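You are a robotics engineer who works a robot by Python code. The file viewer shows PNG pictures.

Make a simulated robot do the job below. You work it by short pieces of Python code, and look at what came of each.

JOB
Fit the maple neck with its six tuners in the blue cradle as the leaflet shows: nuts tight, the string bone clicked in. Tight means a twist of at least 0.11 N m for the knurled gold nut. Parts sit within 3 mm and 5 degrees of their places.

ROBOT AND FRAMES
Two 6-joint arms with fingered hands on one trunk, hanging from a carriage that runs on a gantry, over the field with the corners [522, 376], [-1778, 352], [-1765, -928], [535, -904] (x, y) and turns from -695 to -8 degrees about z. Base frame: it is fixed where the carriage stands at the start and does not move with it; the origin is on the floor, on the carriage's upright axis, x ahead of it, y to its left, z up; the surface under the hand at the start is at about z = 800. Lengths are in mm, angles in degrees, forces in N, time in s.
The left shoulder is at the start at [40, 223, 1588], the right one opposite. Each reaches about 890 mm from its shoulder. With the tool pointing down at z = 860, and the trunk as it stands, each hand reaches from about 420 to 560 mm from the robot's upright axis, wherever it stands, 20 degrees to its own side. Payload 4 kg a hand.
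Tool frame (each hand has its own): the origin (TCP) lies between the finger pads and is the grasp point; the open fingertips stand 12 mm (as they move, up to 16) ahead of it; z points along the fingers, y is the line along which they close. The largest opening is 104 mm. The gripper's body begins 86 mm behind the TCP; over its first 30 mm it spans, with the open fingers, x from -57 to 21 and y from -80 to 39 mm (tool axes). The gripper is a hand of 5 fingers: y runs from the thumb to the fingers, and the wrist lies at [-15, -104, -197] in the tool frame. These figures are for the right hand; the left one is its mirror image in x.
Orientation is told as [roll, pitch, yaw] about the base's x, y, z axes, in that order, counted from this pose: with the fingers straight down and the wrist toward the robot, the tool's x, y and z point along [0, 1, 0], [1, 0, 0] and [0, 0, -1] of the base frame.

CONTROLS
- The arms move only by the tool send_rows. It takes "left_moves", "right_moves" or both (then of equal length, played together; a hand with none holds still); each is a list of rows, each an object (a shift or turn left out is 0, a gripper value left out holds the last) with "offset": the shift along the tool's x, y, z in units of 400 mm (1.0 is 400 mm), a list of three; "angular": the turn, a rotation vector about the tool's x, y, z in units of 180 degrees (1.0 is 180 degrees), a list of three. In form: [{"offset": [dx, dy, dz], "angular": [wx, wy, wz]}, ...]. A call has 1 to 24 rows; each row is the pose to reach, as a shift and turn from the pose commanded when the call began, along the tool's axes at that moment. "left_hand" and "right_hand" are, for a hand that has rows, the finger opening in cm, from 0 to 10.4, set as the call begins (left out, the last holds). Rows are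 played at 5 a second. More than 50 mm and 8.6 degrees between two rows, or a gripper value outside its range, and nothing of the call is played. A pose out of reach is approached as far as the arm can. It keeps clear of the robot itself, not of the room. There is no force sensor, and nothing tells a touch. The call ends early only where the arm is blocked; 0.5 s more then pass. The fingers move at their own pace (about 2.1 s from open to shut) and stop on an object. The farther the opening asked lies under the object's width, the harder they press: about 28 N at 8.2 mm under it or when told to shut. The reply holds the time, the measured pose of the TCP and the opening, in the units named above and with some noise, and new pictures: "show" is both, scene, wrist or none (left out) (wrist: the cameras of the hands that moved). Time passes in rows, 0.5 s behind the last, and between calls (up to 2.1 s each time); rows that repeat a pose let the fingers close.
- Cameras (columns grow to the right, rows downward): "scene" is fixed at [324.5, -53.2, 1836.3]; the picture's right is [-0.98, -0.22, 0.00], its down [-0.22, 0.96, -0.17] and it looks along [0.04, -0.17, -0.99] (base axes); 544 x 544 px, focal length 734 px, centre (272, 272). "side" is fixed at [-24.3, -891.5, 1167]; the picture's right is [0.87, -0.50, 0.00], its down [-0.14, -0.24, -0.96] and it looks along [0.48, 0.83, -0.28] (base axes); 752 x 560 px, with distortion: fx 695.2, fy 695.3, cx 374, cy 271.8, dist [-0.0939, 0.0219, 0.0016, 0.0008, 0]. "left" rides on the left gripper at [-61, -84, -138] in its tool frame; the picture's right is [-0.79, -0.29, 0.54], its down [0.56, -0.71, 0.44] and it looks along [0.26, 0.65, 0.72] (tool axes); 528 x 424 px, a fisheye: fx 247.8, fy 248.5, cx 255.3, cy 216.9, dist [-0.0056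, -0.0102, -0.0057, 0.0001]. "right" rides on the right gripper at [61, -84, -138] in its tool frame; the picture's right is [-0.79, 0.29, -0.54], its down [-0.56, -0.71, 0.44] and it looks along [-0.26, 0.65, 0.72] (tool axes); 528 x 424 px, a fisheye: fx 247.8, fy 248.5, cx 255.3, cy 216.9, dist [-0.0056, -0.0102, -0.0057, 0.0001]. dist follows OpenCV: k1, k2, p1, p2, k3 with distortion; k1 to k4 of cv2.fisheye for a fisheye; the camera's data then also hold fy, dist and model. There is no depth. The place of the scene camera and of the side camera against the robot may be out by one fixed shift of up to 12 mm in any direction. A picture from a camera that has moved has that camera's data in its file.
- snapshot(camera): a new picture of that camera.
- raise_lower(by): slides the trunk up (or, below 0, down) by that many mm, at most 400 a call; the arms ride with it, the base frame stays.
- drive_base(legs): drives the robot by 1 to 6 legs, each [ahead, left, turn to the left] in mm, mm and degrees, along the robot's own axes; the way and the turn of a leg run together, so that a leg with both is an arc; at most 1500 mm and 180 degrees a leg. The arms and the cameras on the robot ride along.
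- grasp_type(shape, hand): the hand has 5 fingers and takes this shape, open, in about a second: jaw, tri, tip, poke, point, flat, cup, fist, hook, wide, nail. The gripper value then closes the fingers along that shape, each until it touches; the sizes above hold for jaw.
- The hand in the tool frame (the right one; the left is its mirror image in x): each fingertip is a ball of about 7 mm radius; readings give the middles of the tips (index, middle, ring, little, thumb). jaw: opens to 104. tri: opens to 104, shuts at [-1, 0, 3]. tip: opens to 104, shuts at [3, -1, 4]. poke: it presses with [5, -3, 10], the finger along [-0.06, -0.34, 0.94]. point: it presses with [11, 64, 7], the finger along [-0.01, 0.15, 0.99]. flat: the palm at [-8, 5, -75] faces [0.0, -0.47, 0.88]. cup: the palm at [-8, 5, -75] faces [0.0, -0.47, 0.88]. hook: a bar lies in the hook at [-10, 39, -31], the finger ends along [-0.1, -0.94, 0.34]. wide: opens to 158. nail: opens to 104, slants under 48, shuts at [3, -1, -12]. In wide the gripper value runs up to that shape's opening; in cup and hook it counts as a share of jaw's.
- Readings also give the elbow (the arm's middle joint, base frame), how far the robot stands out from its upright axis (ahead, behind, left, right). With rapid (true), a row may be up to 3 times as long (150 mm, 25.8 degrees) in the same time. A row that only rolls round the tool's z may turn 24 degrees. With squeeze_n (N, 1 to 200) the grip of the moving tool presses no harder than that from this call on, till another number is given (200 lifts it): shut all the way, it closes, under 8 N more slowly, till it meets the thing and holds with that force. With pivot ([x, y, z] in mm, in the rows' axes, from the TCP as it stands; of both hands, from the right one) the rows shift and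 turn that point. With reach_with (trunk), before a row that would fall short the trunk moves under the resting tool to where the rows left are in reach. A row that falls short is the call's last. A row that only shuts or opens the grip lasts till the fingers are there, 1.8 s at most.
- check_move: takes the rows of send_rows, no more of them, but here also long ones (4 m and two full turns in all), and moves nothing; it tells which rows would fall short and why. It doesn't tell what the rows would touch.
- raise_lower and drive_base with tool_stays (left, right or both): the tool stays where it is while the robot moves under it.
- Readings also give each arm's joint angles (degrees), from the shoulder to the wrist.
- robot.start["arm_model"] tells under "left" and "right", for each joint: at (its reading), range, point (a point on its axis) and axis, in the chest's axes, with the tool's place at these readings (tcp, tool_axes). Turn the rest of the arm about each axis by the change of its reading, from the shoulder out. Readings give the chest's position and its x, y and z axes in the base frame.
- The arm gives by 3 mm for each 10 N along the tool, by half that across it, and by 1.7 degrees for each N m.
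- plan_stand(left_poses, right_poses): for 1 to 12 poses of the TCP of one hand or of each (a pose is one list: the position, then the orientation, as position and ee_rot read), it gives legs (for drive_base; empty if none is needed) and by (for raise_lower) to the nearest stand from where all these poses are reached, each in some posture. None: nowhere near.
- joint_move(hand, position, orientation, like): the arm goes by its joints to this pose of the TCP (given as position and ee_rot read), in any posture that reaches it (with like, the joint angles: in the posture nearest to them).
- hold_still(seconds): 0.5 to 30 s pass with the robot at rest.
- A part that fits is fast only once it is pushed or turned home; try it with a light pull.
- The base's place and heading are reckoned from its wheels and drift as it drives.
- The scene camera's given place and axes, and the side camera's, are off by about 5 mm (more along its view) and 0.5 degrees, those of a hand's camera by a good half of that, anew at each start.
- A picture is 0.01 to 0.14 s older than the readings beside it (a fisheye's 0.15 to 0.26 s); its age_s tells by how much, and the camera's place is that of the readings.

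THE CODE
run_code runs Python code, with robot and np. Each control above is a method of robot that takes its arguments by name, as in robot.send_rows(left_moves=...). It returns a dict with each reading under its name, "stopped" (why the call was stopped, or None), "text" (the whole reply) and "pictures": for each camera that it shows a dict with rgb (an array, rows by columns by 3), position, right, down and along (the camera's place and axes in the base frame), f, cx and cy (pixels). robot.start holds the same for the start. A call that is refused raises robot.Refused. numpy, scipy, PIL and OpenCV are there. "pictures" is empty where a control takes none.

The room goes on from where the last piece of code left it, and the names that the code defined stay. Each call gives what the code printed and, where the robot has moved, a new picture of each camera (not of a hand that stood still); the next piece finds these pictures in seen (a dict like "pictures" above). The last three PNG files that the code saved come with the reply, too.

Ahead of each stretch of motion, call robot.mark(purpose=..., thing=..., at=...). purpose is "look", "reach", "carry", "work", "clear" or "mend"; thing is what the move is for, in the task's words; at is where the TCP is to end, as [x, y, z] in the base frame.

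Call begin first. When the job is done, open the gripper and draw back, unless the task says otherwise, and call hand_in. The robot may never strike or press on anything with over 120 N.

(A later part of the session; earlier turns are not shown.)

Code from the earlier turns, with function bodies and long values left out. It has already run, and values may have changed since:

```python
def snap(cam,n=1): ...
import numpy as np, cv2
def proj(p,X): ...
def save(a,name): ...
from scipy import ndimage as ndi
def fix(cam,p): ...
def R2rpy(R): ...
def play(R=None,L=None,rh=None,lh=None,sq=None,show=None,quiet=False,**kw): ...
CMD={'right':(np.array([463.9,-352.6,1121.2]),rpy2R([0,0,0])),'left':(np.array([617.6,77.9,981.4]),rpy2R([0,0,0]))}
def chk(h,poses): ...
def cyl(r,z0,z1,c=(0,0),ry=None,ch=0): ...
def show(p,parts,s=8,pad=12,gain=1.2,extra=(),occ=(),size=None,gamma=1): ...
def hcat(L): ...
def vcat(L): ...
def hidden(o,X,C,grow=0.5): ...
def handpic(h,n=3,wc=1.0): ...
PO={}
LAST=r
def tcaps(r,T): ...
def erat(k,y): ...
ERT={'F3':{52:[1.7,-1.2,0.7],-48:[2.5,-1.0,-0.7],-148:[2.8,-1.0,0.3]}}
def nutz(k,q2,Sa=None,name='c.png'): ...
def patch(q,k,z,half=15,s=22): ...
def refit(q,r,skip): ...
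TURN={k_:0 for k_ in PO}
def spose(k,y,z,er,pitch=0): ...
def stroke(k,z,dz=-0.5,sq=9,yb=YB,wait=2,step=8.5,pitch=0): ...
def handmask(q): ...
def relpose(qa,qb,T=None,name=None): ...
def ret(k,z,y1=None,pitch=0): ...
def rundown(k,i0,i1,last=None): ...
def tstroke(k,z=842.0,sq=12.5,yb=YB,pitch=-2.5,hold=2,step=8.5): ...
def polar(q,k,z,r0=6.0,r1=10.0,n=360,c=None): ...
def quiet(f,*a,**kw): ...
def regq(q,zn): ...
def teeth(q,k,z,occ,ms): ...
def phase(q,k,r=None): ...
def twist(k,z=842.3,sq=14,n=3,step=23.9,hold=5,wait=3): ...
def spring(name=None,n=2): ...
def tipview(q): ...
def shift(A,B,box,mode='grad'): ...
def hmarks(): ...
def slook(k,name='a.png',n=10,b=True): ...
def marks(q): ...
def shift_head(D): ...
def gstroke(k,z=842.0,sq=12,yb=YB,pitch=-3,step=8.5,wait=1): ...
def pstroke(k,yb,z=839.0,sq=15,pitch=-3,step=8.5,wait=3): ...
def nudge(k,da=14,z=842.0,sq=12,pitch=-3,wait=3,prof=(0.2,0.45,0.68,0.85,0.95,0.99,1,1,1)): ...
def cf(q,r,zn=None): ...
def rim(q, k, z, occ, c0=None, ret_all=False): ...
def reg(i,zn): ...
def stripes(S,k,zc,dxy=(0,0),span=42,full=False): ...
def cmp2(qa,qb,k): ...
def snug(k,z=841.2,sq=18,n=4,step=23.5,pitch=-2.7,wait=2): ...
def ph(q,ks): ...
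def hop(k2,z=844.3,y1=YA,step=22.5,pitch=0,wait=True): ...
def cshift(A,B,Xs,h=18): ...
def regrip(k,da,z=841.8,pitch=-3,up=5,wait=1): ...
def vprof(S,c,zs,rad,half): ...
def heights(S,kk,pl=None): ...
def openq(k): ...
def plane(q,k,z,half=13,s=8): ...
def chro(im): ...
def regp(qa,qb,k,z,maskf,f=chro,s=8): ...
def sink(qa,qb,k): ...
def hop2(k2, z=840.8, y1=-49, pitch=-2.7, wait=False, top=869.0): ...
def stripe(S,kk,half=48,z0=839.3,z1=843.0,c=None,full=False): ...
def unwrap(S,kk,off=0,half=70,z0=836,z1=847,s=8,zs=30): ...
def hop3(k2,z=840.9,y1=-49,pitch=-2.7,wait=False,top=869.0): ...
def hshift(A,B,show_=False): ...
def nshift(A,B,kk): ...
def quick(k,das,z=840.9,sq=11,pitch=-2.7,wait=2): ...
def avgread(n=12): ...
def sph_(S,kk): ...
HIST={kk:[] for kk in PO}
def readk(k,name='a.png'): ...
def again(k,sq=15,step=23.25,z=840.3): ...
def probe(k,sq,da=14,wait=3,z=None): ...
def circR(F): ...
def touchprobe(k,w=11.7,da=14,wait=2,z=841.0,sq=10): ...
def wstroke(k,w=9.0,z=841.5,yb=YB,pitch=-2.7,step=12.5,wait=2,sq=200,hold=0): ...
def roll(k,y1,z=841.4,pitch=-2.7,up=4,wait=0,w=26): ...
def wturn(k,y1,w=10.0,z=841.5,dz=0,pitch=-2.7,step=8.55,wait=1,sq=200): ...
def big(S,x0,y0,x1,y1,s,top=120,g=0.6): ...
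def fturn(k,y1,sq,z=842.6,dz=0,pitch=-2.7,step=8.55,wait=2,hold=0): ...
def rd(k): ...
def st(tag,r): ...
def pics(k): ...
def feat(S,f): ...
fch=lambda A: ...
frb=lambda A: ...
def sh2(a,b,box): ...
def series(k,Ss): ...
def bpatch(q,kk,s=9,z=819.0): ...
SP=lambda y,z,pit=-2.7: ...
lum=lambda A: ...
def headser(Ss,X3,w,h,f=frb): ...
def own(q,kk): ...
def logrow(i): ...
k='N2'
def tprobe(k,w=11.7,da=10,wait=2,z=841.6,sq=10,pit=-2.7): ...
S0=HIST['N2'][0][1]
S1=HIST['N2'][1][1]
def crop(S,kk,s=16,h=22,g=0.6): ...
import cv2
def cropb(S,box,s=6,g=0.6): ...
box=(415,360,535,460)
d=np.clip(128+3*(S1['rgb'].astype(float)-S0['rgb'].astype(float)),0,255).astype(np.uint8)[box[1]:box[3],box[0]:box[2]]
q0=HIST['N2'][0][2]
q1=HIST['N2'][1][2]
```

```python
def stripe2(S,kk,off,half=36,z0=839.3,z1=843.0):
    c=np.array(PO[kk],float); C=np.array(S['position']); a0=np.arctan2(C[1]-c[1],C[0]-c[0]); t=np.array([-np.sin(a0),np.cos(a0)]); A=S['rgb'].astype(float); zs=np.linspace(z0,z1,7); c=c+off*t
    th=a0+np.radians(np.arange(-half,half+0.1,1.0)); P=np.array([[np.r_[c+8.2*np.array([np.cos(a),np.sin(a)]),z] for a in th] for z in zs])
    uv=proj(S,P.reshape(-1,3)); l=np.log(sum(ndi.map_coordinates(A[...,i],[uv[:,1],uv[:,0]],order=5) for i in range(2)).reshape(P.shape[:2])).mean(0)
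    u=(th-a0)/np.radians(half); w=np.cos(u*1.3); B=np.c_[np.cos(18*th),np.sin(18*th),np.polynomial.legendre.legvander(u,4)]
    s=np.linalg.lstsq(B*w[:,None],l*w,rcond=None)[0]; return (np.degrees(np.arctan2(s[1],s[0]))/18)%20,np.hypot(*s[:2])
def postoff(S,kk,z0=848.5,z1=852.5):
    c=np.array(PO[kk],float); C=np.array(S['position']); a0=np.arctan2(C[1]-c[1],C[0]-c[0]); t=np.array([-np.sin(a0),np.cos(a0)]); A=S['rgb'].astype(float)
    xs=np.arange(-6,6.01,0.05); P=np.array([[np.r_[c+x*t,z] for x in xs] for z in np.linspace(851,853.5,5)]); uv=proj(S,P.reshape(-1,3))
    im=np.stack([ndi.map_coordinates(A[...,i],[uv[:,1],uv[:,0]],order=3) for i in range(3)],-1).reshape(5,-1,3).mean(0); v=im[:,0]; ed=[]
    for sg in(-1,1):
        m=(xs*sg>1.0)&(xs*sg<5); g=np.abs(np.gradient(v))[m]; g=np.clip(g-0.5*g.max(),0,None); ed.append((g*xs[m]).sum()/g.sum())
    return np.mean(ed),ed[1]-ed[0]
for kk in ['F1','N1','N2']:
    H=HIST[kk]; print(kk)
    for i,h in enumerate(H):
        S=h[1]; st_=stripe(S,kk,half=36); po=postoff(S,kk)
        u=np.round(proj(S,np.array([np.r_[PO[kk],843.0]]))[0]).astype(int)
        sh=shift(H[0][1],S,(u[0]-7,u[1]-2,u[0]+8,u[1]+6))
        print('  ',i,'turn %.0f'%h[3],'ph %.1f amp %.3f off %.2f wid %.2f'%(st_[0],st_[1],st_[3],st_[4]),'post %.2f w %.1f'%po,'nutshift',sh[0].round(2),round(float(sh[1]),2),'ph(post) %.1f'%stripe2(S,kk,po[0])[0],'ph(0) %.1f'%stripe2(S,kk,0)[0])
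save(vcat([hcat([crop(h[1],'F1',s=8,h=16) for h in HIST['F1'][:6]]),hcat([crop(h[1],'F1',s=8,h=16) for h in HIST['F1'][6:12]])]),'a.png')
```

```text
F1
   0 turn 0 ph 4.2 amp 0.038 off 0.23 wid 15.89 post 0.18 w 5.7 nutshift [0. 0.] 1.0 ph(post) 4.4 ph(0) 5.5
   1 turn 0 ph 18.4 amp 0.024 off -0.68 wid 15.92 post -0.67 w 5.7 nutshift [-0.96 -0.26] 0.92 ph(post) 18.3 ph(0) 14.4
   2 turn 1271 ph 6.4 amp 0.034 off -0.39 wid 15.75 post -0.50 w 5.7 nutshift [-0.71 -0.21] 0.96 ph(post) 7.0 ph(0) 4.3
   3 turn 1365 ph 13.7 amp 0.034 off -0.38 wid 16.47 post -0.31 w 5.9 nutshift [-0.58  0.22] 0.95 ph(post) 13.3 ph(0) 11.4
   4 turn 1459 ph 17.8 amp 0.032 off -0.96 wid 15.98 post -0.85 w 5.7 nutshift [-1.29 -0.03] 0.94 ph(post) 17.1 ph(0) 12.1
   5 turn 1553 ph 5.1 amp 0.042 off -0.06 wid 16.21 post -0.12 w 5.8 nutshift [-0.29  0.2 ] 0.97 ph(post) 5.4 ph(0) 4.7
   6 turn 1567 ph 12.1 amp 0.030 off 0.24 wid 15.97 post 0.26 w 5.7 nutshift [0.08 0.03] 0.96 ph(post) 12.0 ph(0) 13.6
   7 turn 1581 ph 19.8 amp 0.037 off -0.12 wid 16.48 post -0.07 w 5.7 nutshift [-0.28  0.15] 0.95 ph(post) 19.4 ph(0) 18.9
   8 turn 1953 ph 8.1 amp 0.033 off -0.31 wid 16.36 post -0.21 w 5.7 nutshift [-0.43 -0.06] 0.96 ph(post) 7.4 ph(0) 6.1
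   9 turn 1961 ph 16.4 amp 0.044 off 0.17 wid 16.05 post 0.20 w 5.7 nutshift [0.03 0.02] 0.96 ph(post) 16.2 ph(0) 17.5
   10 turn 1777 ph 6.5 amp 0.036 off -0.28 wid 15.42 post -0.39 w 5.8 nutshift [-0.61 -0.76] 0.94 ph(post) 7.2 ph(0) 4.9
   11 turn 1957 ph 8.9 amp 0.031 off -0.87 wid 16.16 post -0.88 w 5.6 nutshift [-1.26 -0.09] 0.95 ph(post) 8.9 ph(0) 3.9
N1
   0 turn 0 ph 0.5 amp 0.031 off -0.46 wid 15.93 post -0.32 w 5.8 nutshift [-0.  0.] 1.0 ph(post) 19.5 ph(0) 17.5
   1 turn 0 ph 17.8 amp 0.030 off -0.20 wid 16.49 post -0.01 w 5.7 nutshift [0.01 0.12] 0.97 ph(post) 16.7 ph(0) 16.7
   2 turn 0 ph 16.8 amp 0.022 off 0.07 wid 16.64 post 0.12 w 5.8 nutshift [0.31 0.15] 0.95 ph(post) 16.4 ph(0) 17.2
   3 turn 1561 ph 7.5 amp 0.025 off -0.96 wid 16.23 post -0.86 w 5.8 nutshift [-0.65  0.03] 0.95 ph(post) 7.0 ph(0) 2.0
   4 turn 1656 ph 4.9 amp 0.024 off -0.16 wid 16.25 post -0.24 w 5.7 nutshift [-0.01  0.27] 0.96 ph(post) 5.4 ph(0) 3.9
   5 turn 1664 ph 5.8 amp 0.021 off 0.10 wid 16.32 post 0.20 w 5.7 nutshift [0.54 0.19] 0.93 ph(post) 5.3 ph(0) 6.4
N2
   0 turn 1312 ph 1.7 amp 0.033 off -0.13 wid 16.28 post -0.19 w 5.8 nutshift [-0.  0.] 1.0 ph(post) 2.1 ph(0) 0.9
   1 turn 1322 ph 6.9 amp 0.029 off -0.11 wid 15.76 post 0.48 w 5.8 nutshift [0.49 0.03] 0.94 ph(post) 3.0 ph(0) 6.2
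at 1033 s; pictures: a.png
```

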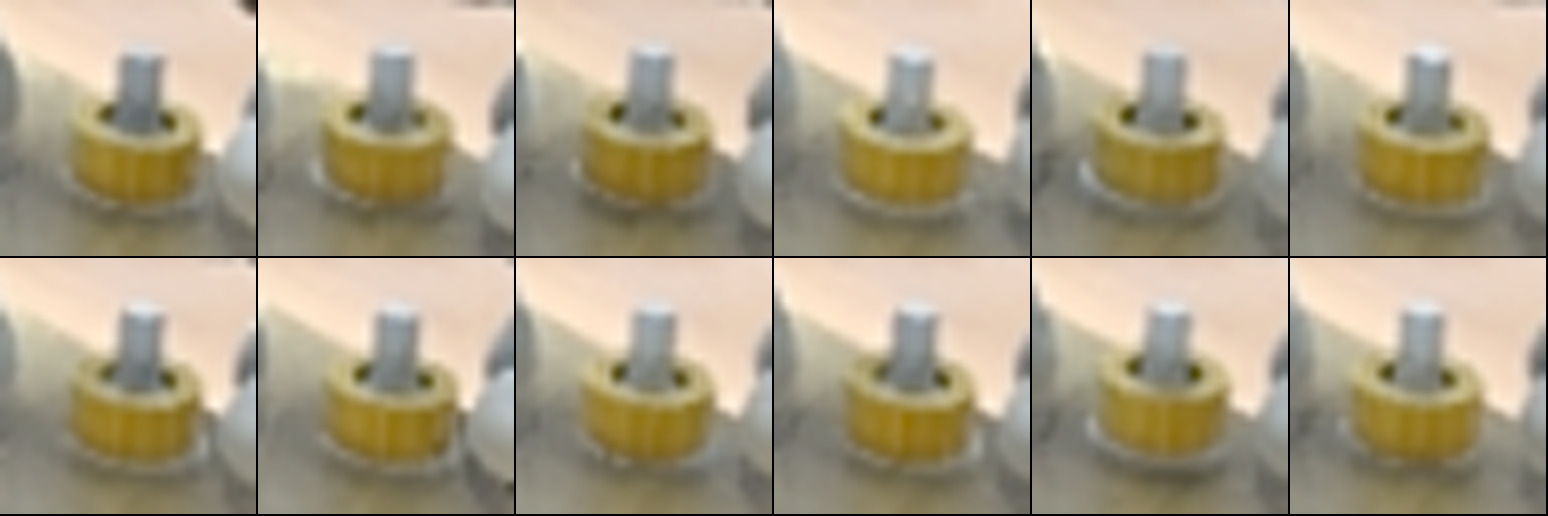

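```python
H=HIST['N1']
for i in range(1,len(H)):
    print('N1',i,'button',[np.round(x,2) for x in shift(H[0][1],H[i][1],(476,432,498,450))],'post %.2f'%(postoff(H[i][1],'N1')[0]-postoff(H[0][1],'N1')[0]))
def vp(S,kk):
    c=np.array(PO[kk],float); C=np.array(S['position']); a0=np.arctan2(C[1]-c[1],C[0]-c[0]); t=np.array([-np.sin(a0),np.cos(a0)]); A=S['rgb'].astype(float)
    c=c+postoff(S,kk)[0]*t; zs=np.arange(826,862,0.05)
    P=np.array([[np.r_[c+x*t,z] for z in zs] for x in np.linspace(-1.2,1.2,5)]); uv=proj(S,P.reshape(-1,3))
    return zs,np.stack([ndi.map_coordinates(A[...,i],[uv[:,1],uv[:,0]],order=3) for i in range(3)],-1).reshape(5,-1,3).mean(0)
from PIL import Image, ImageDraw
def plot(series,x0,x1,y0,y1,W=1400,Hh=500):
    im=Image.new('RGB',(W,Hh),'white'); d=ImageDraw.Draw(im)
    for x in range(int(x0),int(x1)+1): X=(x-x0)/(x1-x0)*W; d.line([(X,0),(X,Hh)],fill=(225,225,225)); d.text((X+2,2),str(x),fill='black')
    for xs,ys,col in series: d.line([((x-x0)/(x1-x0)*W,Hh-(y-y0)/(y1-y0)*Hh) for x,y in zip(xs,ys)],fill=col,width=1)
    return np.array(im)
ser=[];ser2=[]
for kk,col,idx in [('F1',(220,0,0),[0,3,6,7,9,11]),('F1',(255,160,0),[10]),('N2',(0,0,220),[0,1]),('N1',(0,150,0),[1,2,5])]:
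    for i in idx:
        zs,v=vp(HIST[kk][i][1],kk); ser.append((zs,v[:,2],col)); ser2.append((zs,v[:,0],col))
save(vcat([plot(ser,826,862,0,200),plot(ser2,826,862,0,200)]),'a.png')
```

```text
N1 1 button [array([-0.52, -0.14]), np.float32(0.89)] post 0.31
N1 2 button [array([-0.17, -0.04]), np.float32(0.91)] post 0.44
N1 3 button [array([-0.6 , -0.01]), np.float32(0.91)] post -0.55
N1 4 button [array([0.01, 0.39]), np.float32(0.91)] post 0.08
N1 5 button [array([0.56, 0.24]), np.float32(0.91)] post 0.51
at 1033 s; pictures: a.png
```

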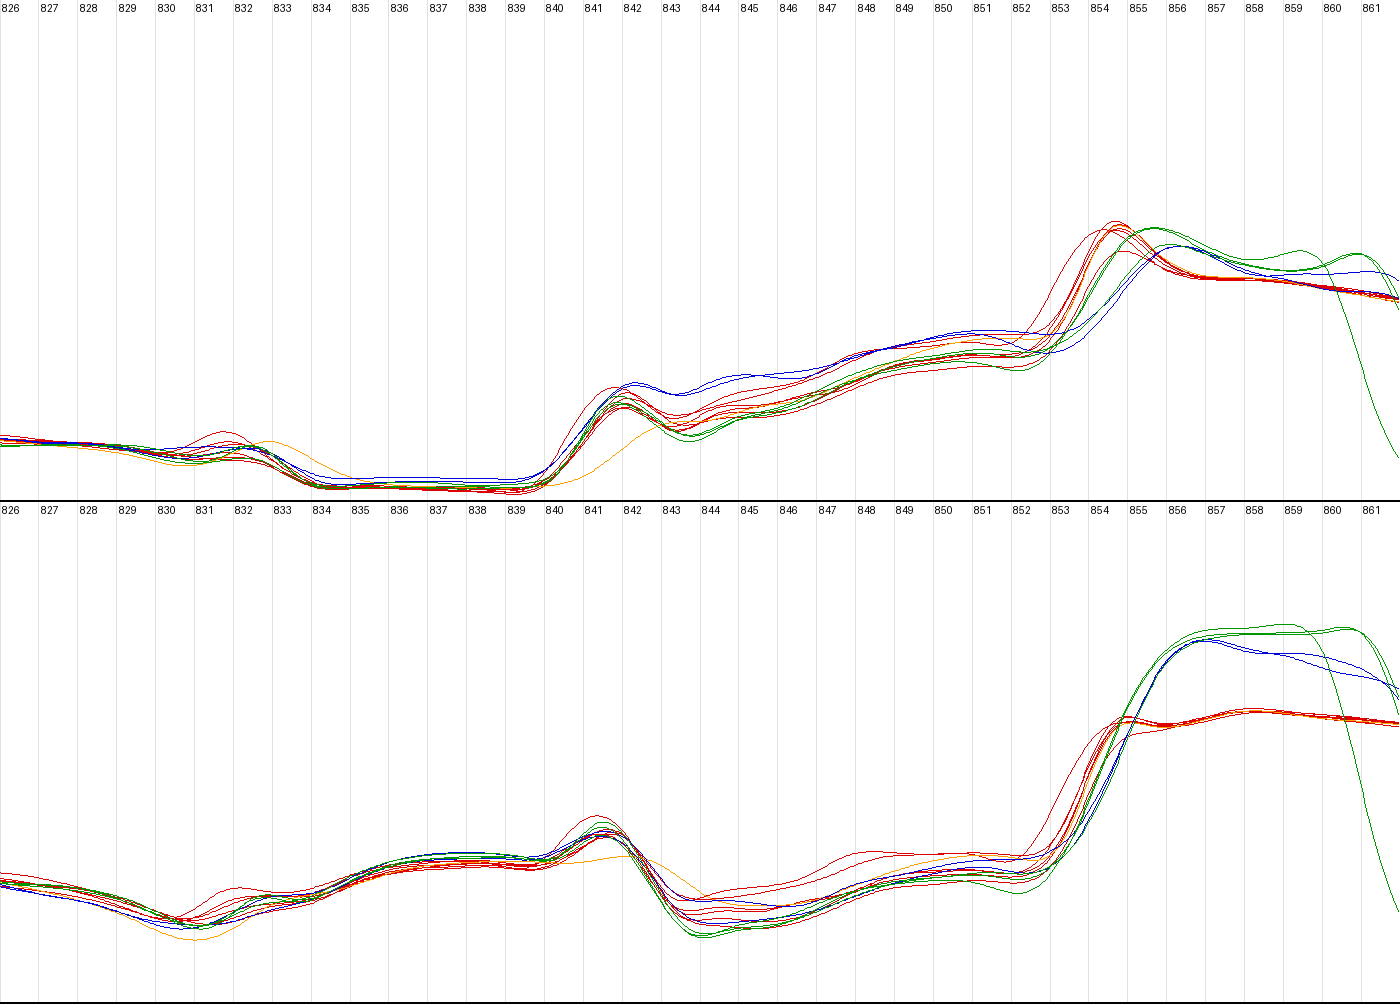

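```python
ERT['N2'][-48]=[2.3,-2.4,1.8]; ERT['N2'][-148]=[2.4,-2.3,1.8]
def rd2(k):
    q,Sa=slook(k,None,n=24); po=postoff(Sa,k)[0]; v=[stripe2(Sa,k,po,half=h) for h in (30,36,42)]; z=np.mean([a[1]*np.exp(1j*np.radians(a[0]*18)) for a in v]); s=(round(float(np.degrees(np.angle(z))/18)%20,1),round(abs(z),3),round(po,2))
    HIST[k].append((s,Sa,q,TURN[k])); h=HIST[k]
    print('  read',k,s,'edge-centred',sph_(Sa,k),('change -%.1f, follow -%.1f'%((h[-2][0][0]-s[0])%20,(TURN[k]-h[-2][3])%20)) if len(h)>1 else '')
    if len(h)>1: nshift(h[-2][1],Sa,k)
    return q,Sa
rd=rd2
robot.mark(purpose='work',thing='knurled gold nut',at=[PO['N2'][0],PO['N2'][1],846.0])
r=snug('N2',z=840.8,sq=15,n=4,step=23.25)
k='N3'; P=hop2(k,z=842.0,y1=-49,wait=True); P=[P[0]]+P
print(chk('right',P))
r=play(R=P,rh=26,quiet=True); print(r['stopped'],r['right_position'],r['right_ee_rot'],r['right_gripper_width'],(np.array(LAST['right_position'])-CMD['right'][0]).round(1))
q,Sa=rd2(k)
save(hcat([crop(Sa,k,s=12),cropb(q,(190,200,320,330),4)]),'a.png')
```

```text
snug N2 to -143.0 None w 0.0 [[6.0, 3.6, 4.0], [-9.9, 14.9, 5.6], [-1.9, -5.0, 1.9]] meas-cmd [ 9.9 -0.3  4.9] [0.3, -2.2, -142.9] 1034.8
every row is in reach
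None [399.6, -331.9, 846.6] [-0.1, -2.8, -49.0] 25.3 [ 3.9 -2.2  2.2]
camfit [-0.56  0.34  1.8   0.03  0.21 -0.54] [0.21 0.36 0.49 0.11 0.12 0.1 ] 0.8 tcp-cmd [ 2.39 -1.1   3.49]
 yaw -50 nut in tool [-2.05  1.73  6.93] tips [[6.7, 19.8, 3.8], [-10.2, 19.0, 3.9], [0.2, -21.8, 3.1]] r [19.9 18.9 23.8] z [844.9 844.8 843.8]
  read N3 (18.8, np.float64(0.022), np.float64(-0.3)) edge-centred (np.float64(19.1), np.float64(0.023), np.float64(0.15))
at 1039 s; pictures: scene, right, side, a.png
```

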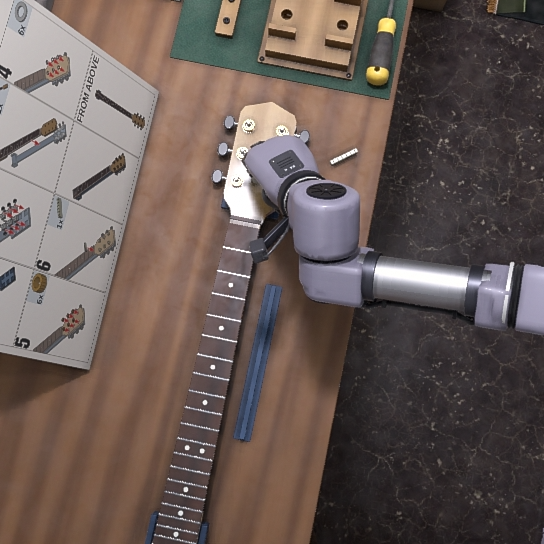

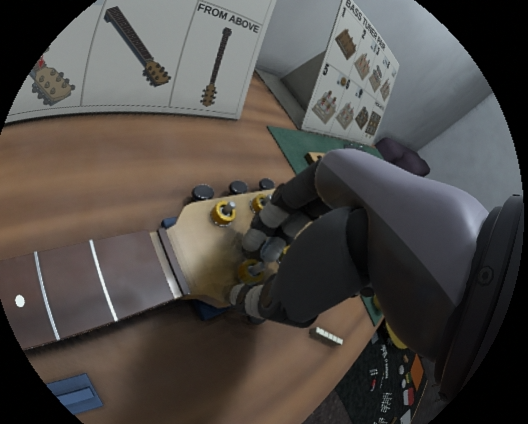

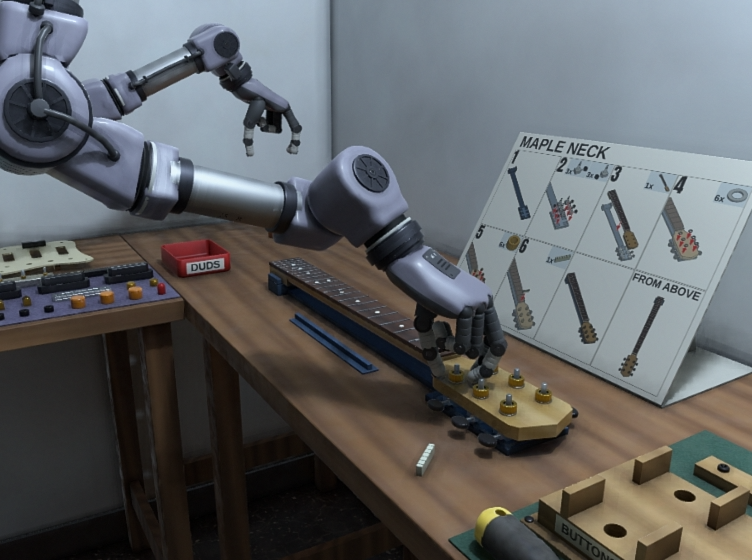

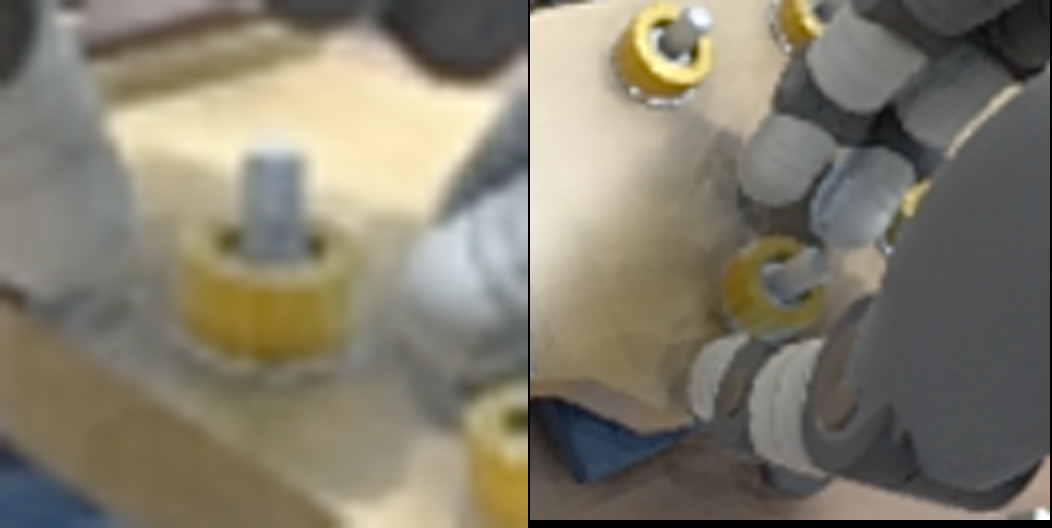

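```python
ERT['N3'][-48]=[2.6,-2.0,1.8]; ERT['N3'][-148]=[2.6,-2.2,1.9]
Sprev=Sa
q,Sa=tprobe(k)
for kk in ['N1','N2','F1','F2']:
    print(kk,[ (round(stripe2(S,kk,postoff(S,kk)[0])[0],1),round(stripe2(S,kk,postoff(S,kk)[0])[1],3)) for S in (Sprev,Sa)])
print('button',shift(Sprev,Sa,(425,395,447,413)))
save(hcat([crop(Sprev,k,s=12),crop(Sa,k,s=12)]),'a.png')
```

```text
touch N3 11.7 None w 13.4 [[7.1, 12.6, 4.3], [-9.7, 13.1, 4.1], [-0.1, -12.4, 1.7]] (array([-1.64,  1.58]), np.float64(14.063081936821359)) meas-cmd [ 2.8 -2.2  2.7] [0.2, -2.7, -59.0] 1041.5
camfit [ 0.38 -0.52  0.77  0.14  0.07 -0.27] [0.18 0.31 0.44 0.1  0.11 0.09] 0.65 tcp-cmd [ 2.84 -1.51  2.96]
 yaw -49 nut in tool [-2.09  0.96  5.77] tips [[7.2, 20.2, 4.2], [-10.4, 20.2, 4.3], [0.1, -21.0, 2.6]] r [21.3 20.9 22.2] z [843.4 843.3 843.2]
  read N3 (15.7, np.float64(0.027), np.float64(0.18)) edge-centred (np.float64(15.3), np.float64(0.027), np.float64(0.23)) change -3.1, follow -10.0
   N3 nut (array([0.47, 0.12]), np.float32(0.92)) post (array([ 0.49, -0.33]), np.float32(0.92))
N1 [(np.float64(12.6), np.float64(0.005)), (np.float64(12.2), np.float64(0.01))]
N2 [(np.float64(13.9), np.float64(0.005)), (np.float64(16.3), np.float64(0.005))]
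F1 [(np.float64(7.3), np.float64(0.013)), (np.float64(6.8), np.float64(0.013))]
F2 [(np.float64(7.1), np.float64(0.009)), (np.float64(8.3), np.float64(0.009))]
button (array([0.75, 0.42]), np.float32(0.87))
at 1044 s; pictures: scene, side, c.png, a.png
```

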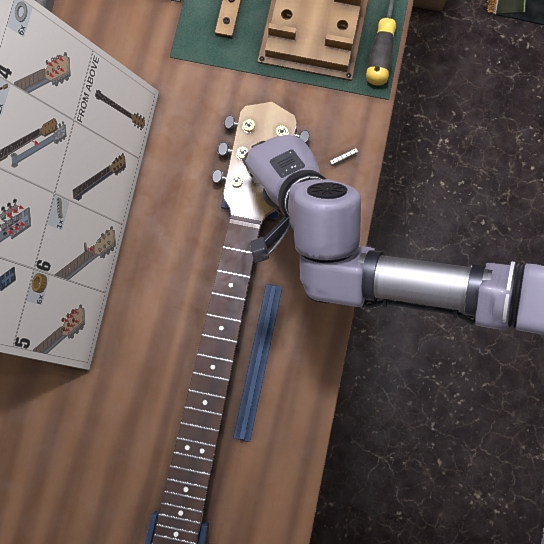

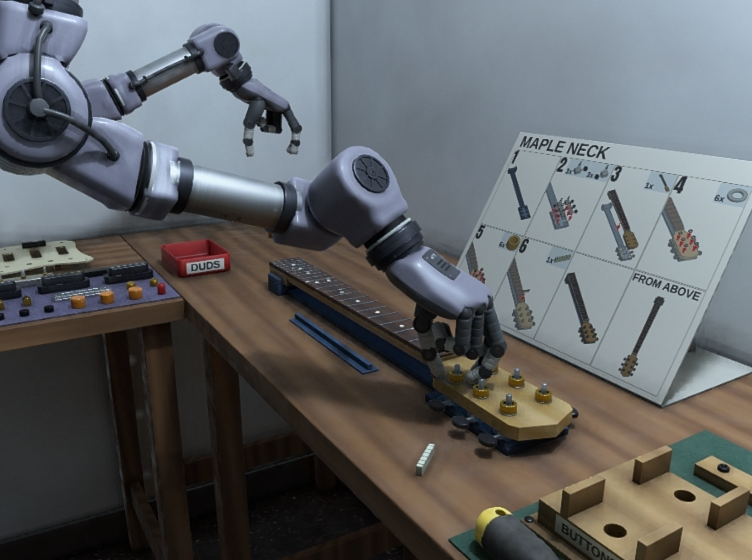

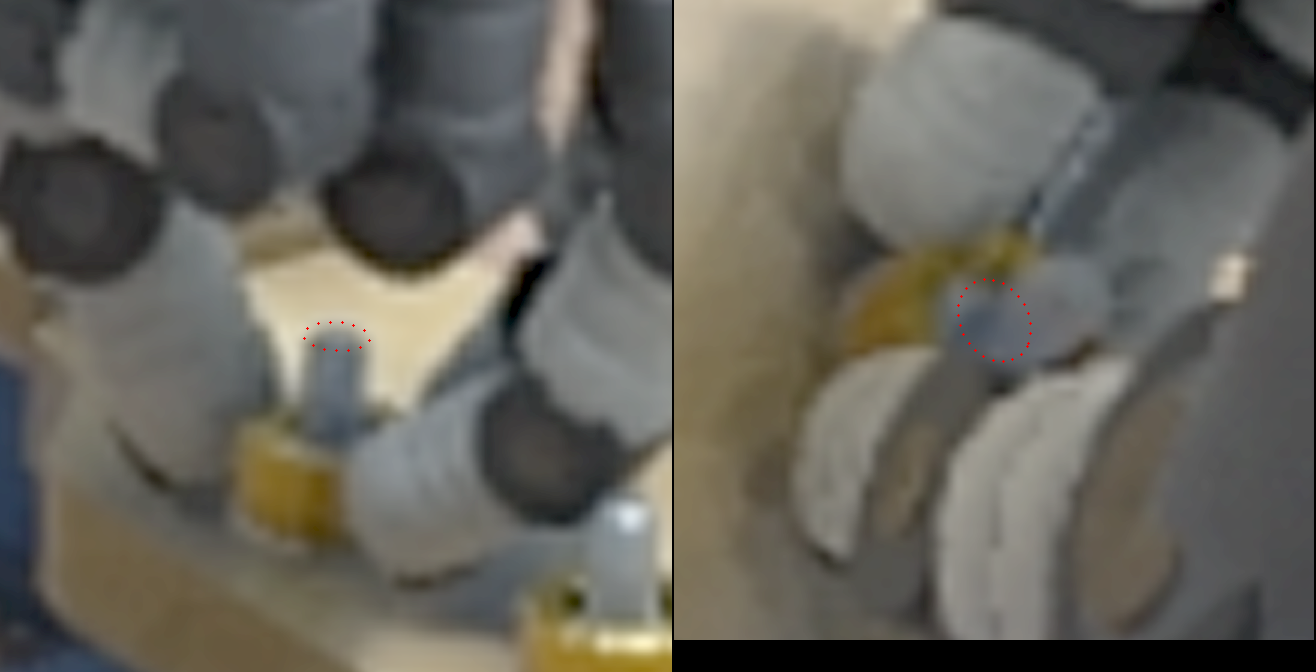

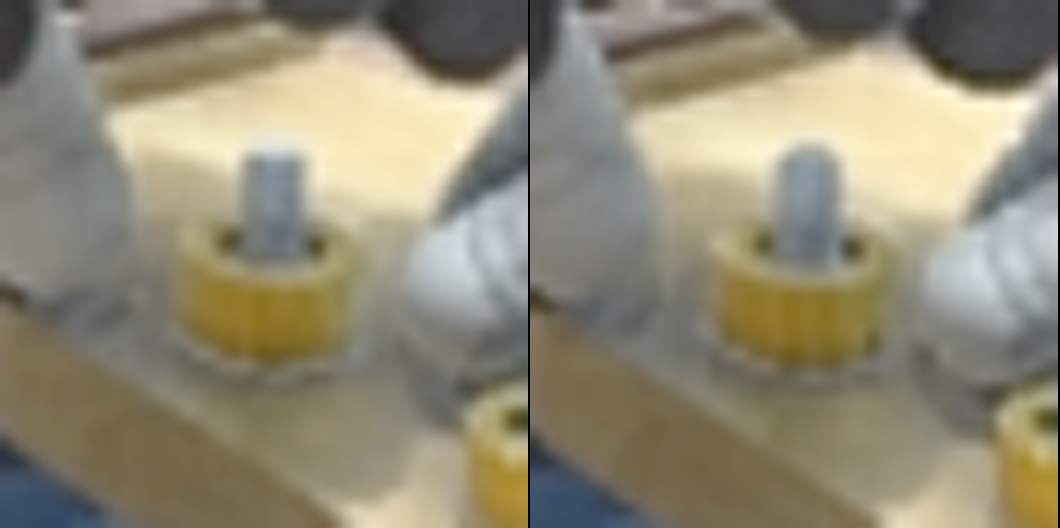

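```python
robot.mark(purpose='work',thing='knurled gold nut',at=[PO['N3'][0],PO['N3'][1],846.0])
r=snug('N3',z=840.8,sq=15,n=4,step=23.25)
k='F3'; ERT['F3'][-48]=[2.4,-2.2,1.7]; ERT['F3'][-148]=[2.4,-2.1,1.7]
P=hop2(k,z=842.0,y1=-49,wait=True); P=[P[0]]+P
print(chk('right',P))
r=play(R=P,rh=26,quiet=True); print(r['stopped'],r['right_position'],r['right_ee_rot'],r['right_gripper_width'],(np.array(LAST['right_position'])-CMD['right'][0]).round(1))
q,Sa=rd2(k)
save(hcat([crop(Sa,k,s=12),cropb(q,(190,200,320,330),4)]),'a.png')
```

```text
snug N3 to -143.0 None w 1.5 [[6.1, 6.2, 4.0], [-10.3, 14.4, 6.1], [0.4, -8.1, 3.4]] meas-cmd [ 6.2 -3.1  3. ] [0.6, -2.5, -143.4] 1045.4
every row is in reach
None [447.1, -331.3, 846.7] [-0.1, -2.9, -48.9] 27.7 [ 3.2 -1.9  2.4]
camfit [ 1.13 -2.31 -0.88  0.   -0.03  0.01] [0.11 0.19 0.23 0.14 0.11 0.1 ] 0.61 tcp-cmd [ 3.06 -3.8   0.64]
 yaw -49 nut in tool [-1.04 -0.85  3.87] tips [[6.5, 19.6, 4.4], [-10.1, 20.7, 3.5], [-0.4, -21.1, 2.8]] r [21.8 23.3 20.3] z [841.5 842.4 841.1]
  read F3 (16.9, np.float64(0.035), np.float64(-0.69)) edge-centred (np.float64(16.8), np.float64(0.035), np.float64(0.24))
at 1050 s; pictures: scene, right, side, a.png
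```

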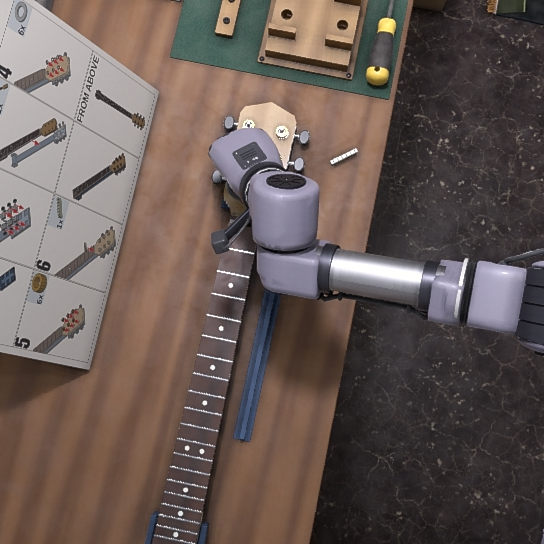

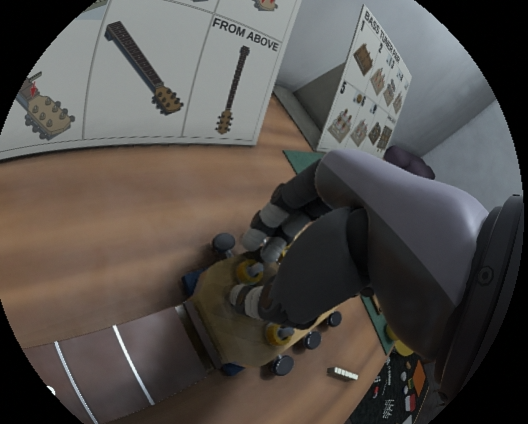

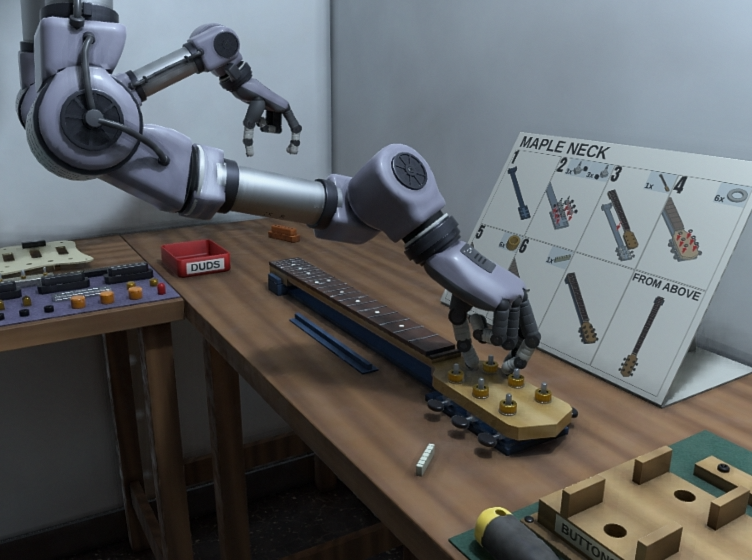

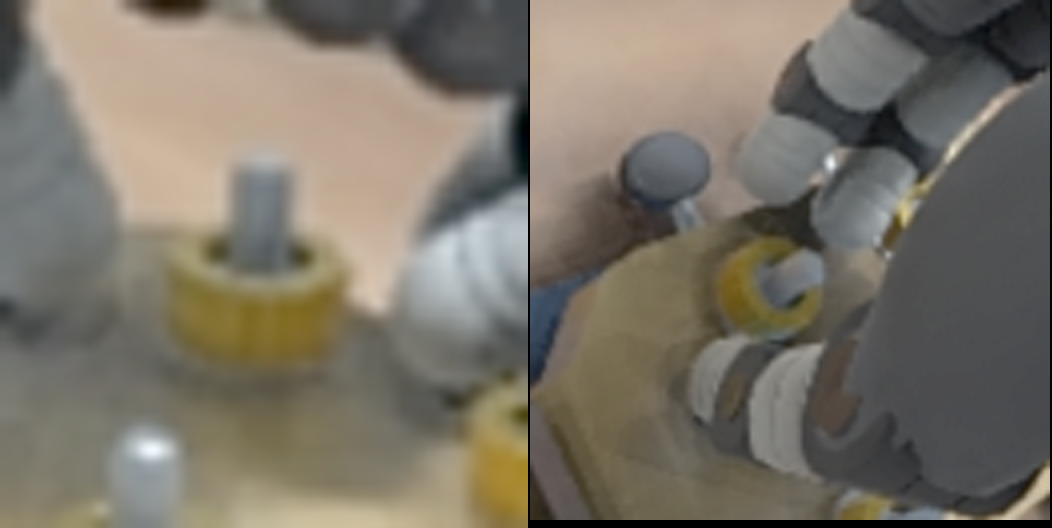

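```python
Sprev=Sa
q,Sa=tprobe(k,w=11.3,wait=3)
for kk in ['N1','N2','N3','F1','F2']:
    print(kk,[ (round(float(stripe2(S,kk,postoff(S,kk)[0])[0]),1),round(float(stripe2(S,kk,postoff(S,kk)[0])[1]),3)) for S in (Sprev,Sa)])
save(hcat([crop(Sprev,k,s=12),crop(Sa,k,s=12)]),'a.png')
```

```text
touch F3 11.3 None w 10.6 [[5.6, 9.6, 3.2], [-9.3, 10.8, 4.6], [-0.4, -11.7, 2.1]] (array([-2.64,  0.43]), np.float64(12.32994218496744)) meas-cmd [ 2.6 -0.5  2.7] [0.1, -2.9, -59.2] 1052.4
camfit [ 0.42 -1.57 -2.06  0.   -0.04  0.06] [0.12 0.19 0.23 0.14 0.12 0.1 ] 0.64 tcp-cmd [ 1.71 -3.15  0.36]
 yaw -49 nut in tool [-0.45  0.57  3.25] tips [[7.2, 20.2, 4.0], [-10.3, 19.8, 4.2], [0.6, -21.1, 2.9]] r [21.1 21.6 21.7] z [841.1 840.9 840.4]
  read F3 (10.8, np.float64(0.035), np.float64(0.22)) edge-centred (np.float64(10.7), np.float64(0.035), np.float64(0.24)) change -6.1, follow -10.0
   F3 nut (array([0.77, 0.11]), np.float32(0.95)) post (array([ 0.96, -0.54]), np.float32(0.94))
N1 [(11.2, 0.008), (12.1, 0.007)]
N2 [(11.3, 0.008), (12.1, 0.008)]
N3 [(3.1, 0.011), (1.6, 0.01)]
F1 [(9.0, 0.01), (10.4, 0.013)]
F2 [(6.4, 0.011), (9.1, 0.007)]
at 1058 s; pictures: scene, side, c.png, a.png
```

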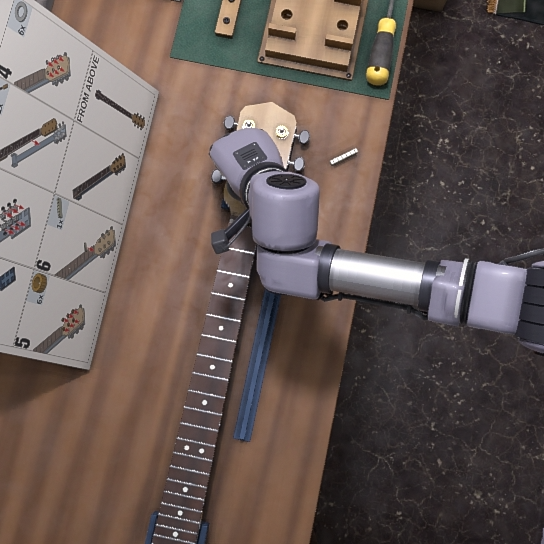

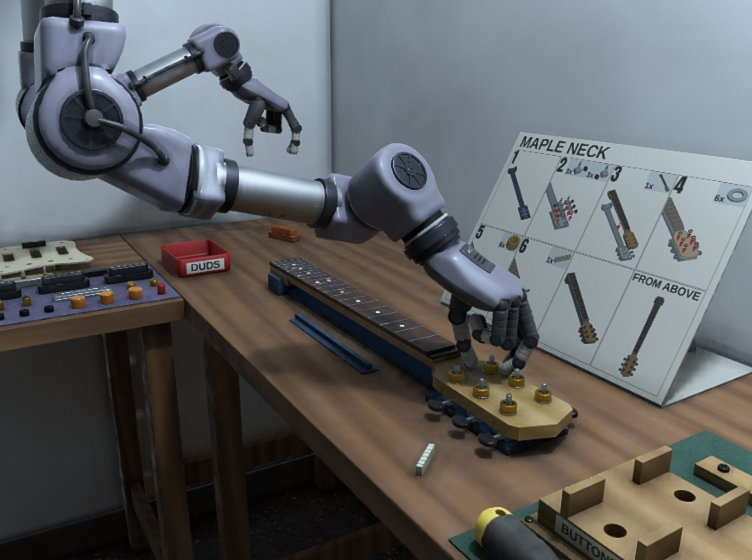

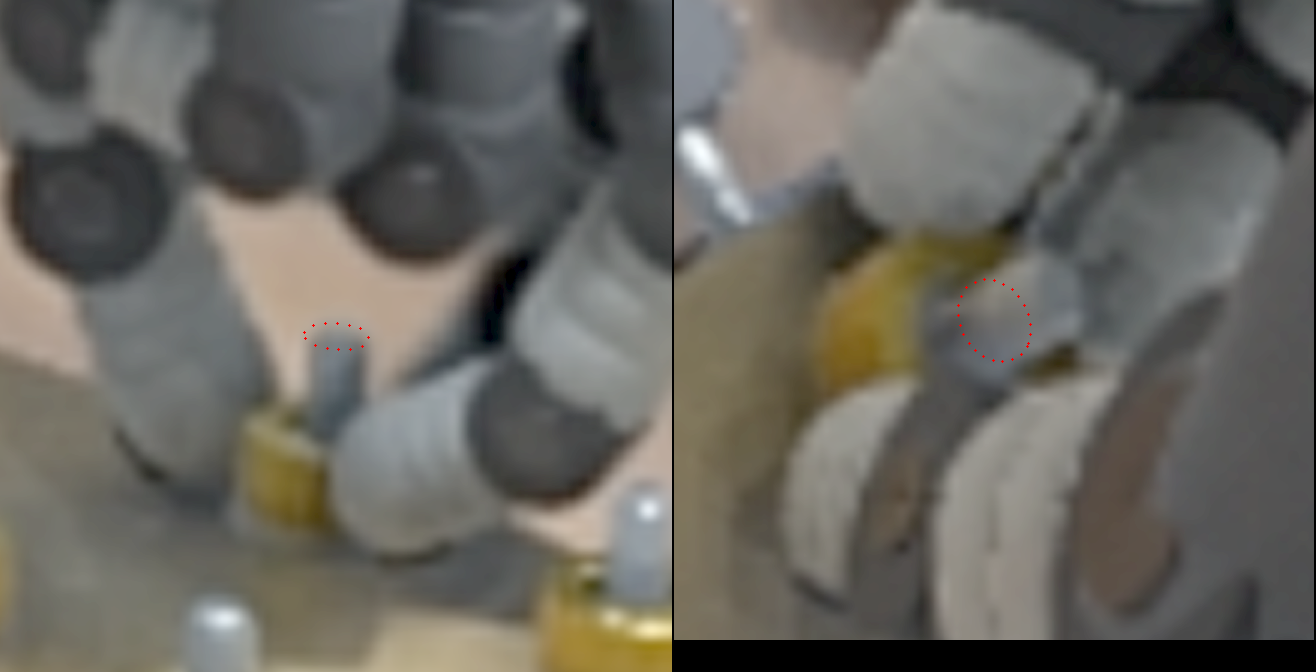

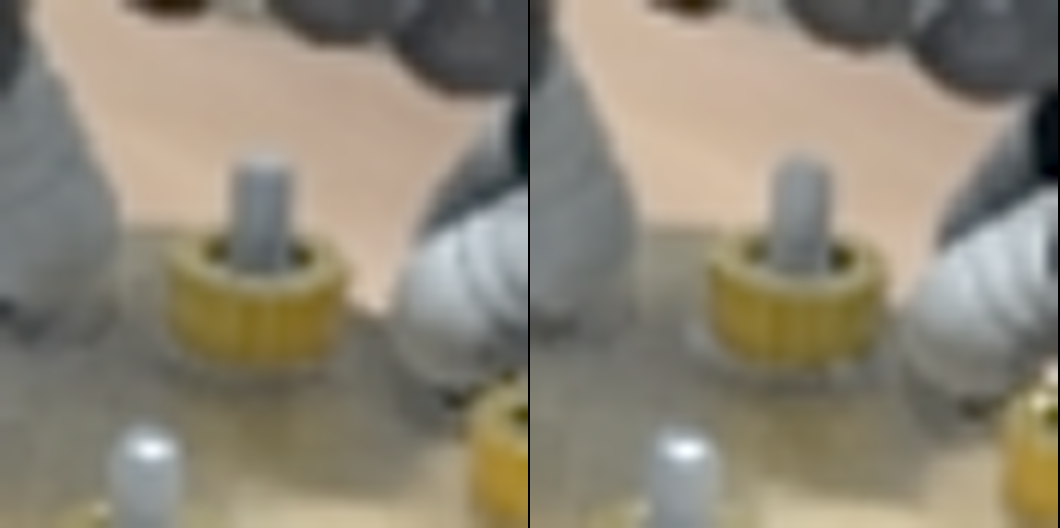

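```python
qa=HIST['F3'][0][2]; qb=HIST['F3'][1][2]
save(hcat([cropb(qa,(185,220,285,310),8,g=0.7),cropb(qb,(185,220,285,310),8,g=0.7)]),'a.png')
for nm,box in [('button',(211,230,238,253)),('stem',(222,249,236,262)),('nut',(236,258,258,284)),('headedge',(190,268,215,300)),('N3nut',(264,322,290,345)),('N3button',(268,355,296,378)),('cradle',(180,268,200,296))]:
    print(nm,shift(qa,qb,box))
```

```text
button (array([ 0.26, -2.28]), np.float32(0.88))
stem (array([ 0.36, -2.2 ]), np.float32(0.84))
nut (array([ 0.44, -2.62]), np.float32(0.81))
headedge (array([ 0.35, -1.22]), np.float32(0.92))
N3nut (array([ 0.22, -1.86]), np.float32(0.8))
N3button (array([ 0.43, -1.9 ]), np.float32(0.89))
cradle (array([ 0.21, -0.94]), np.float32(0.94))
at 1058 s; pictures: a.png
```

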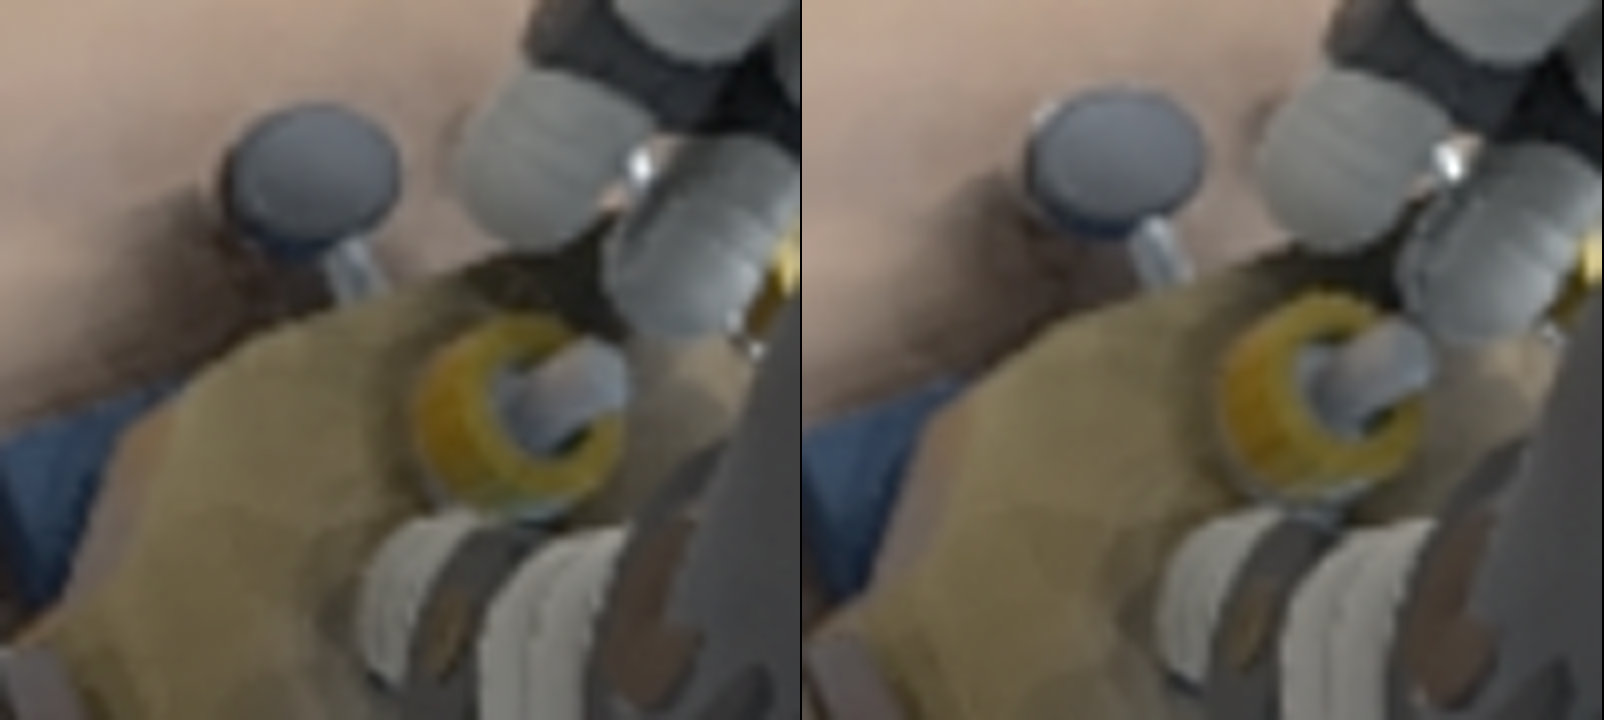

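```python
def nutc(q,kk):
    # centre of the nut from the yellow blob's fit to the model silhouette
    occ=tcaps(q['rd'],q['T']); A=q['rgb'].astype(float); Y=(A[...,0]+A[...,1]-2*A[...,2])/(A.sum(-1)+20)
    C=np.array(q['position']); best=None
    th=np.radians(np.arange(0,360,6)); U=np.c_[np.cos(th),np.sin(th)]; a0=np.arctan2(C[1]-PO[kk][1],C[0]-PO[kk][0]); near=np.cos(th-a0)>0
    def score(c):
        z=np.where(near,837.6,844.6); o=[]
        Pi=np.c_[c+7.3*U,z+np.where(near,0.5,0)]; Po=np.c_[c+9.2*U,z]
        ok=~hidden(C,Po,occ+[('c',np.r_[c,845],np.r_[c,853.5],3.3)],grow=0.8)&~hidden(C,Pi,occ+[('c',np.r_[c,845],np.r_[c,853.5],3.3)],grow=0.8)
        return Pi,Po,ok
    _,_,ok=score(np.array(PO[kk]))
    from scipy.optimize import minimize
    def f(c):
        z=np.where(near,837.6,844.6); Pi=np.c_[c+7.3*U,z+np.where(near,0.5,0)]; Po=np.c_[c+9.2*U,z]
        a=proj(q,Pi[ok]); b=proj(q,Po[ok]); return -(ndi.map_coordinates(Y,[a[:,1],a[:,0]],order=3)-ndi.map_coordinates(Y,[b[:,1],b[:,0]],order=3)).mean()
    s=minimize(f,np.array(PO[kk],float),method='Nelder-Mead',options={'initial_simplex':np.array(PO[kk])+np.array([[0,0],[.8,0],[0,.8]]),'xatol':0.01,'fatol':1e-6}); return s.x
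def hstripe(q,kk,c=None,half=42):
    c=nutc(q,kk) if c is None else c; C=np.array(q['position']); a0=np.arctan2(C[1]-c[1],C[0]-c[0]); A=q['rgb'].astype(float)
    th=a0+np.radians(np.arange(-half,half+0.1,1.0)); P=np.array([[np.r_[c+8.2*np.array([np.cos(a),np.sin(a)]),z] for a in th] for z in np.linspace(839.3,843.3,7)])
    uv=proj(q,P.reshape(-1,3)); l=np.log(sum(ndi.map_coordinates(A[...,i],[uv[:,1],uv[:,0]],order=5) for i in range(2)).reshape(P.shape[:2])).mean(0)
    u=(th-a0)/np.radians(half); w=np.cos(u*1.3); B=np.c_[np.cos(18*th),np.sin(18*th),np.polynomial.legendre.legvander(u,4)]
    s=np.linalg.lstsq(B*w[:,None],l*w,rcond=None)[0]; return round(float(np.degrees(np.arctan2(s[1],s[0]))/18)%20,1),round(float(np.hypot(*s[:2])),3),(c-PO[kk]).round(2)
for kk in ['F1','N1','N2','N3','F3']:
    print(kk)
    for h in HIST[kk]:
        try: print('   turn %.0f'%h[3],'side %.1f'%stripe2(h[1],kk,postoff(h[1],kk)[0])[0],'hand',hstripe(h[2],kk))
        except Exception as e: print('   err',e)
```

```text
F1
   err 'NoneType' object is not subscriptable
   err 'NoneType' object is not subscriptable
   turn 1271 side 7.0 hand (11.6, 0.009, array([0.94, 0.87]))
   turn 1365 side 13.3 hand (16.8, 0.022, array([-0.43,  0.62]))
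   turn 1459 side 17.1 hand (0.7, 0.013, array([-0.68,  0.84]))
   turn 1553 side 5.4 hand (11.2, 0.015, array([0.18, 0.14]))
   turn 1567 side 12.0 hand (4.0, 0.004, array([ 1.01, -0.18]))
   turn 1581 side 19.4 hand (1.2, 0.012, array([-0.02,  0.42]))
   turn 1953 side 7.4 hand (12.3, 0.013, array([0.75, 0.3 ]))
   turn 1961 side 16.2 hand (17.7, 0.02, array([0.54, 0.34]))
   turn 1777 side 7.2 hand (12.4, 0.012, array([0.44, 2.52]))
   turn 1957 side 8.9 hand (13.2, 0.012, array([-0.49,  1.09]))
N1
   err 'NoneType' object is not subscriptable
   err 'NoneType' object is not subscriptable
   err 'NoneType' object is not subscriptable
   turn 1561 side 7.0 hand (11.8, 0.016, array([-0.27,  1.32]))
   turn 1656 side 5.4 hand (10.4, 0.014, array([-0.41,  0.59]))
   turn 1664 side 5.3 hand (12.0, 0.02, array([0.74, 0.23]))
N2
   turn 1312 side 2.1 hand (6.0, 0.037, array([-0.08,  0.21]))
   turn 1322 side 3.0 hand (8.4, 0.019, array([ 0.53, -0.19]))
N3
   turn 1324 side 18.9 hand (7.9, 0.026, array([-0.62, -0.42]))
   turn 1334 side 15.6 hand (2.7, 0.017, array([-0.46, -0.47]))
F3
   turn 1230 side 17.1 hand (19.7, 0.013, array([-0.37,  0.18]))
   turn 1240 side 10.7 hand (2.1, 0.024, array([ 1.41, -0.12]))
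at 1058 s; pictures: none, as the robot has not moved
```

```python
k='F2'; ERT['F2'][-48]=[2.6,-2.3,1.7]; ERT['F2'][-148]=[2.6,-2.0,1.7]
P=hop3(k,z=842.0,y1=-49)
print(chk('right',P))
r=play(R=P,rh=26,quiet=True); print(r['stopped'],r['right_position'],r['right_ee_rot'],r['right_gripper_width'],(np.array(LAST['right_position'])-CMD['right'][0]).round(1))
q,Sa=rd2(k)
ph(q,['F3','N3','N2','N1','F1'])
save(hcat([crop(Sa,k,s=12),cropb(q,(170,200,320,380),4)]),'a.png')
```

```text
every row is in reach
None [446.7, -373.0, 847.6] [-0.1, -2.6, -49.3] 24.4 [ 2.5 -1.7  3.3]
camfit [ 0.46 -1.97 -1.83 -0.14  0.14  0.  ] [0.06 0.09 0.13 0.09 0.08 0.05] 0.68 tcp-cmd [ 2.38 -3.24  0.36]
 yaw -49 nut in tool [-0.8   0.25  3.64] tips [[7.2, 20.2, 4.0], [-10.3, 19.8, 4.2], [0.6, -21.1, 2.9]] r [21.5 21.7 21.4] z [841.6 841.4 840.7]
  read F2 (18.5, np.float64(0.023), np.float64(0.36)) edge-centred (np.float64(19.3), np.float64(0.023), np.float64(0.42)) 
   F3 phase 14.1 amp 0.14 sd 0.7 [-0.27 -0.41]
   N3 phase 6.1 amp 0.16 sd 0.4 [-0.34 -0.05]
   N2 phase nan amp nan sd nan [0. 0.]
   N1 phase nan amp nan sd nan [0. 0.]
   F1 phase nan amp nan sd nan [0. 0.]
at 1063 s; pictures: scene, right, side, a.png
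```

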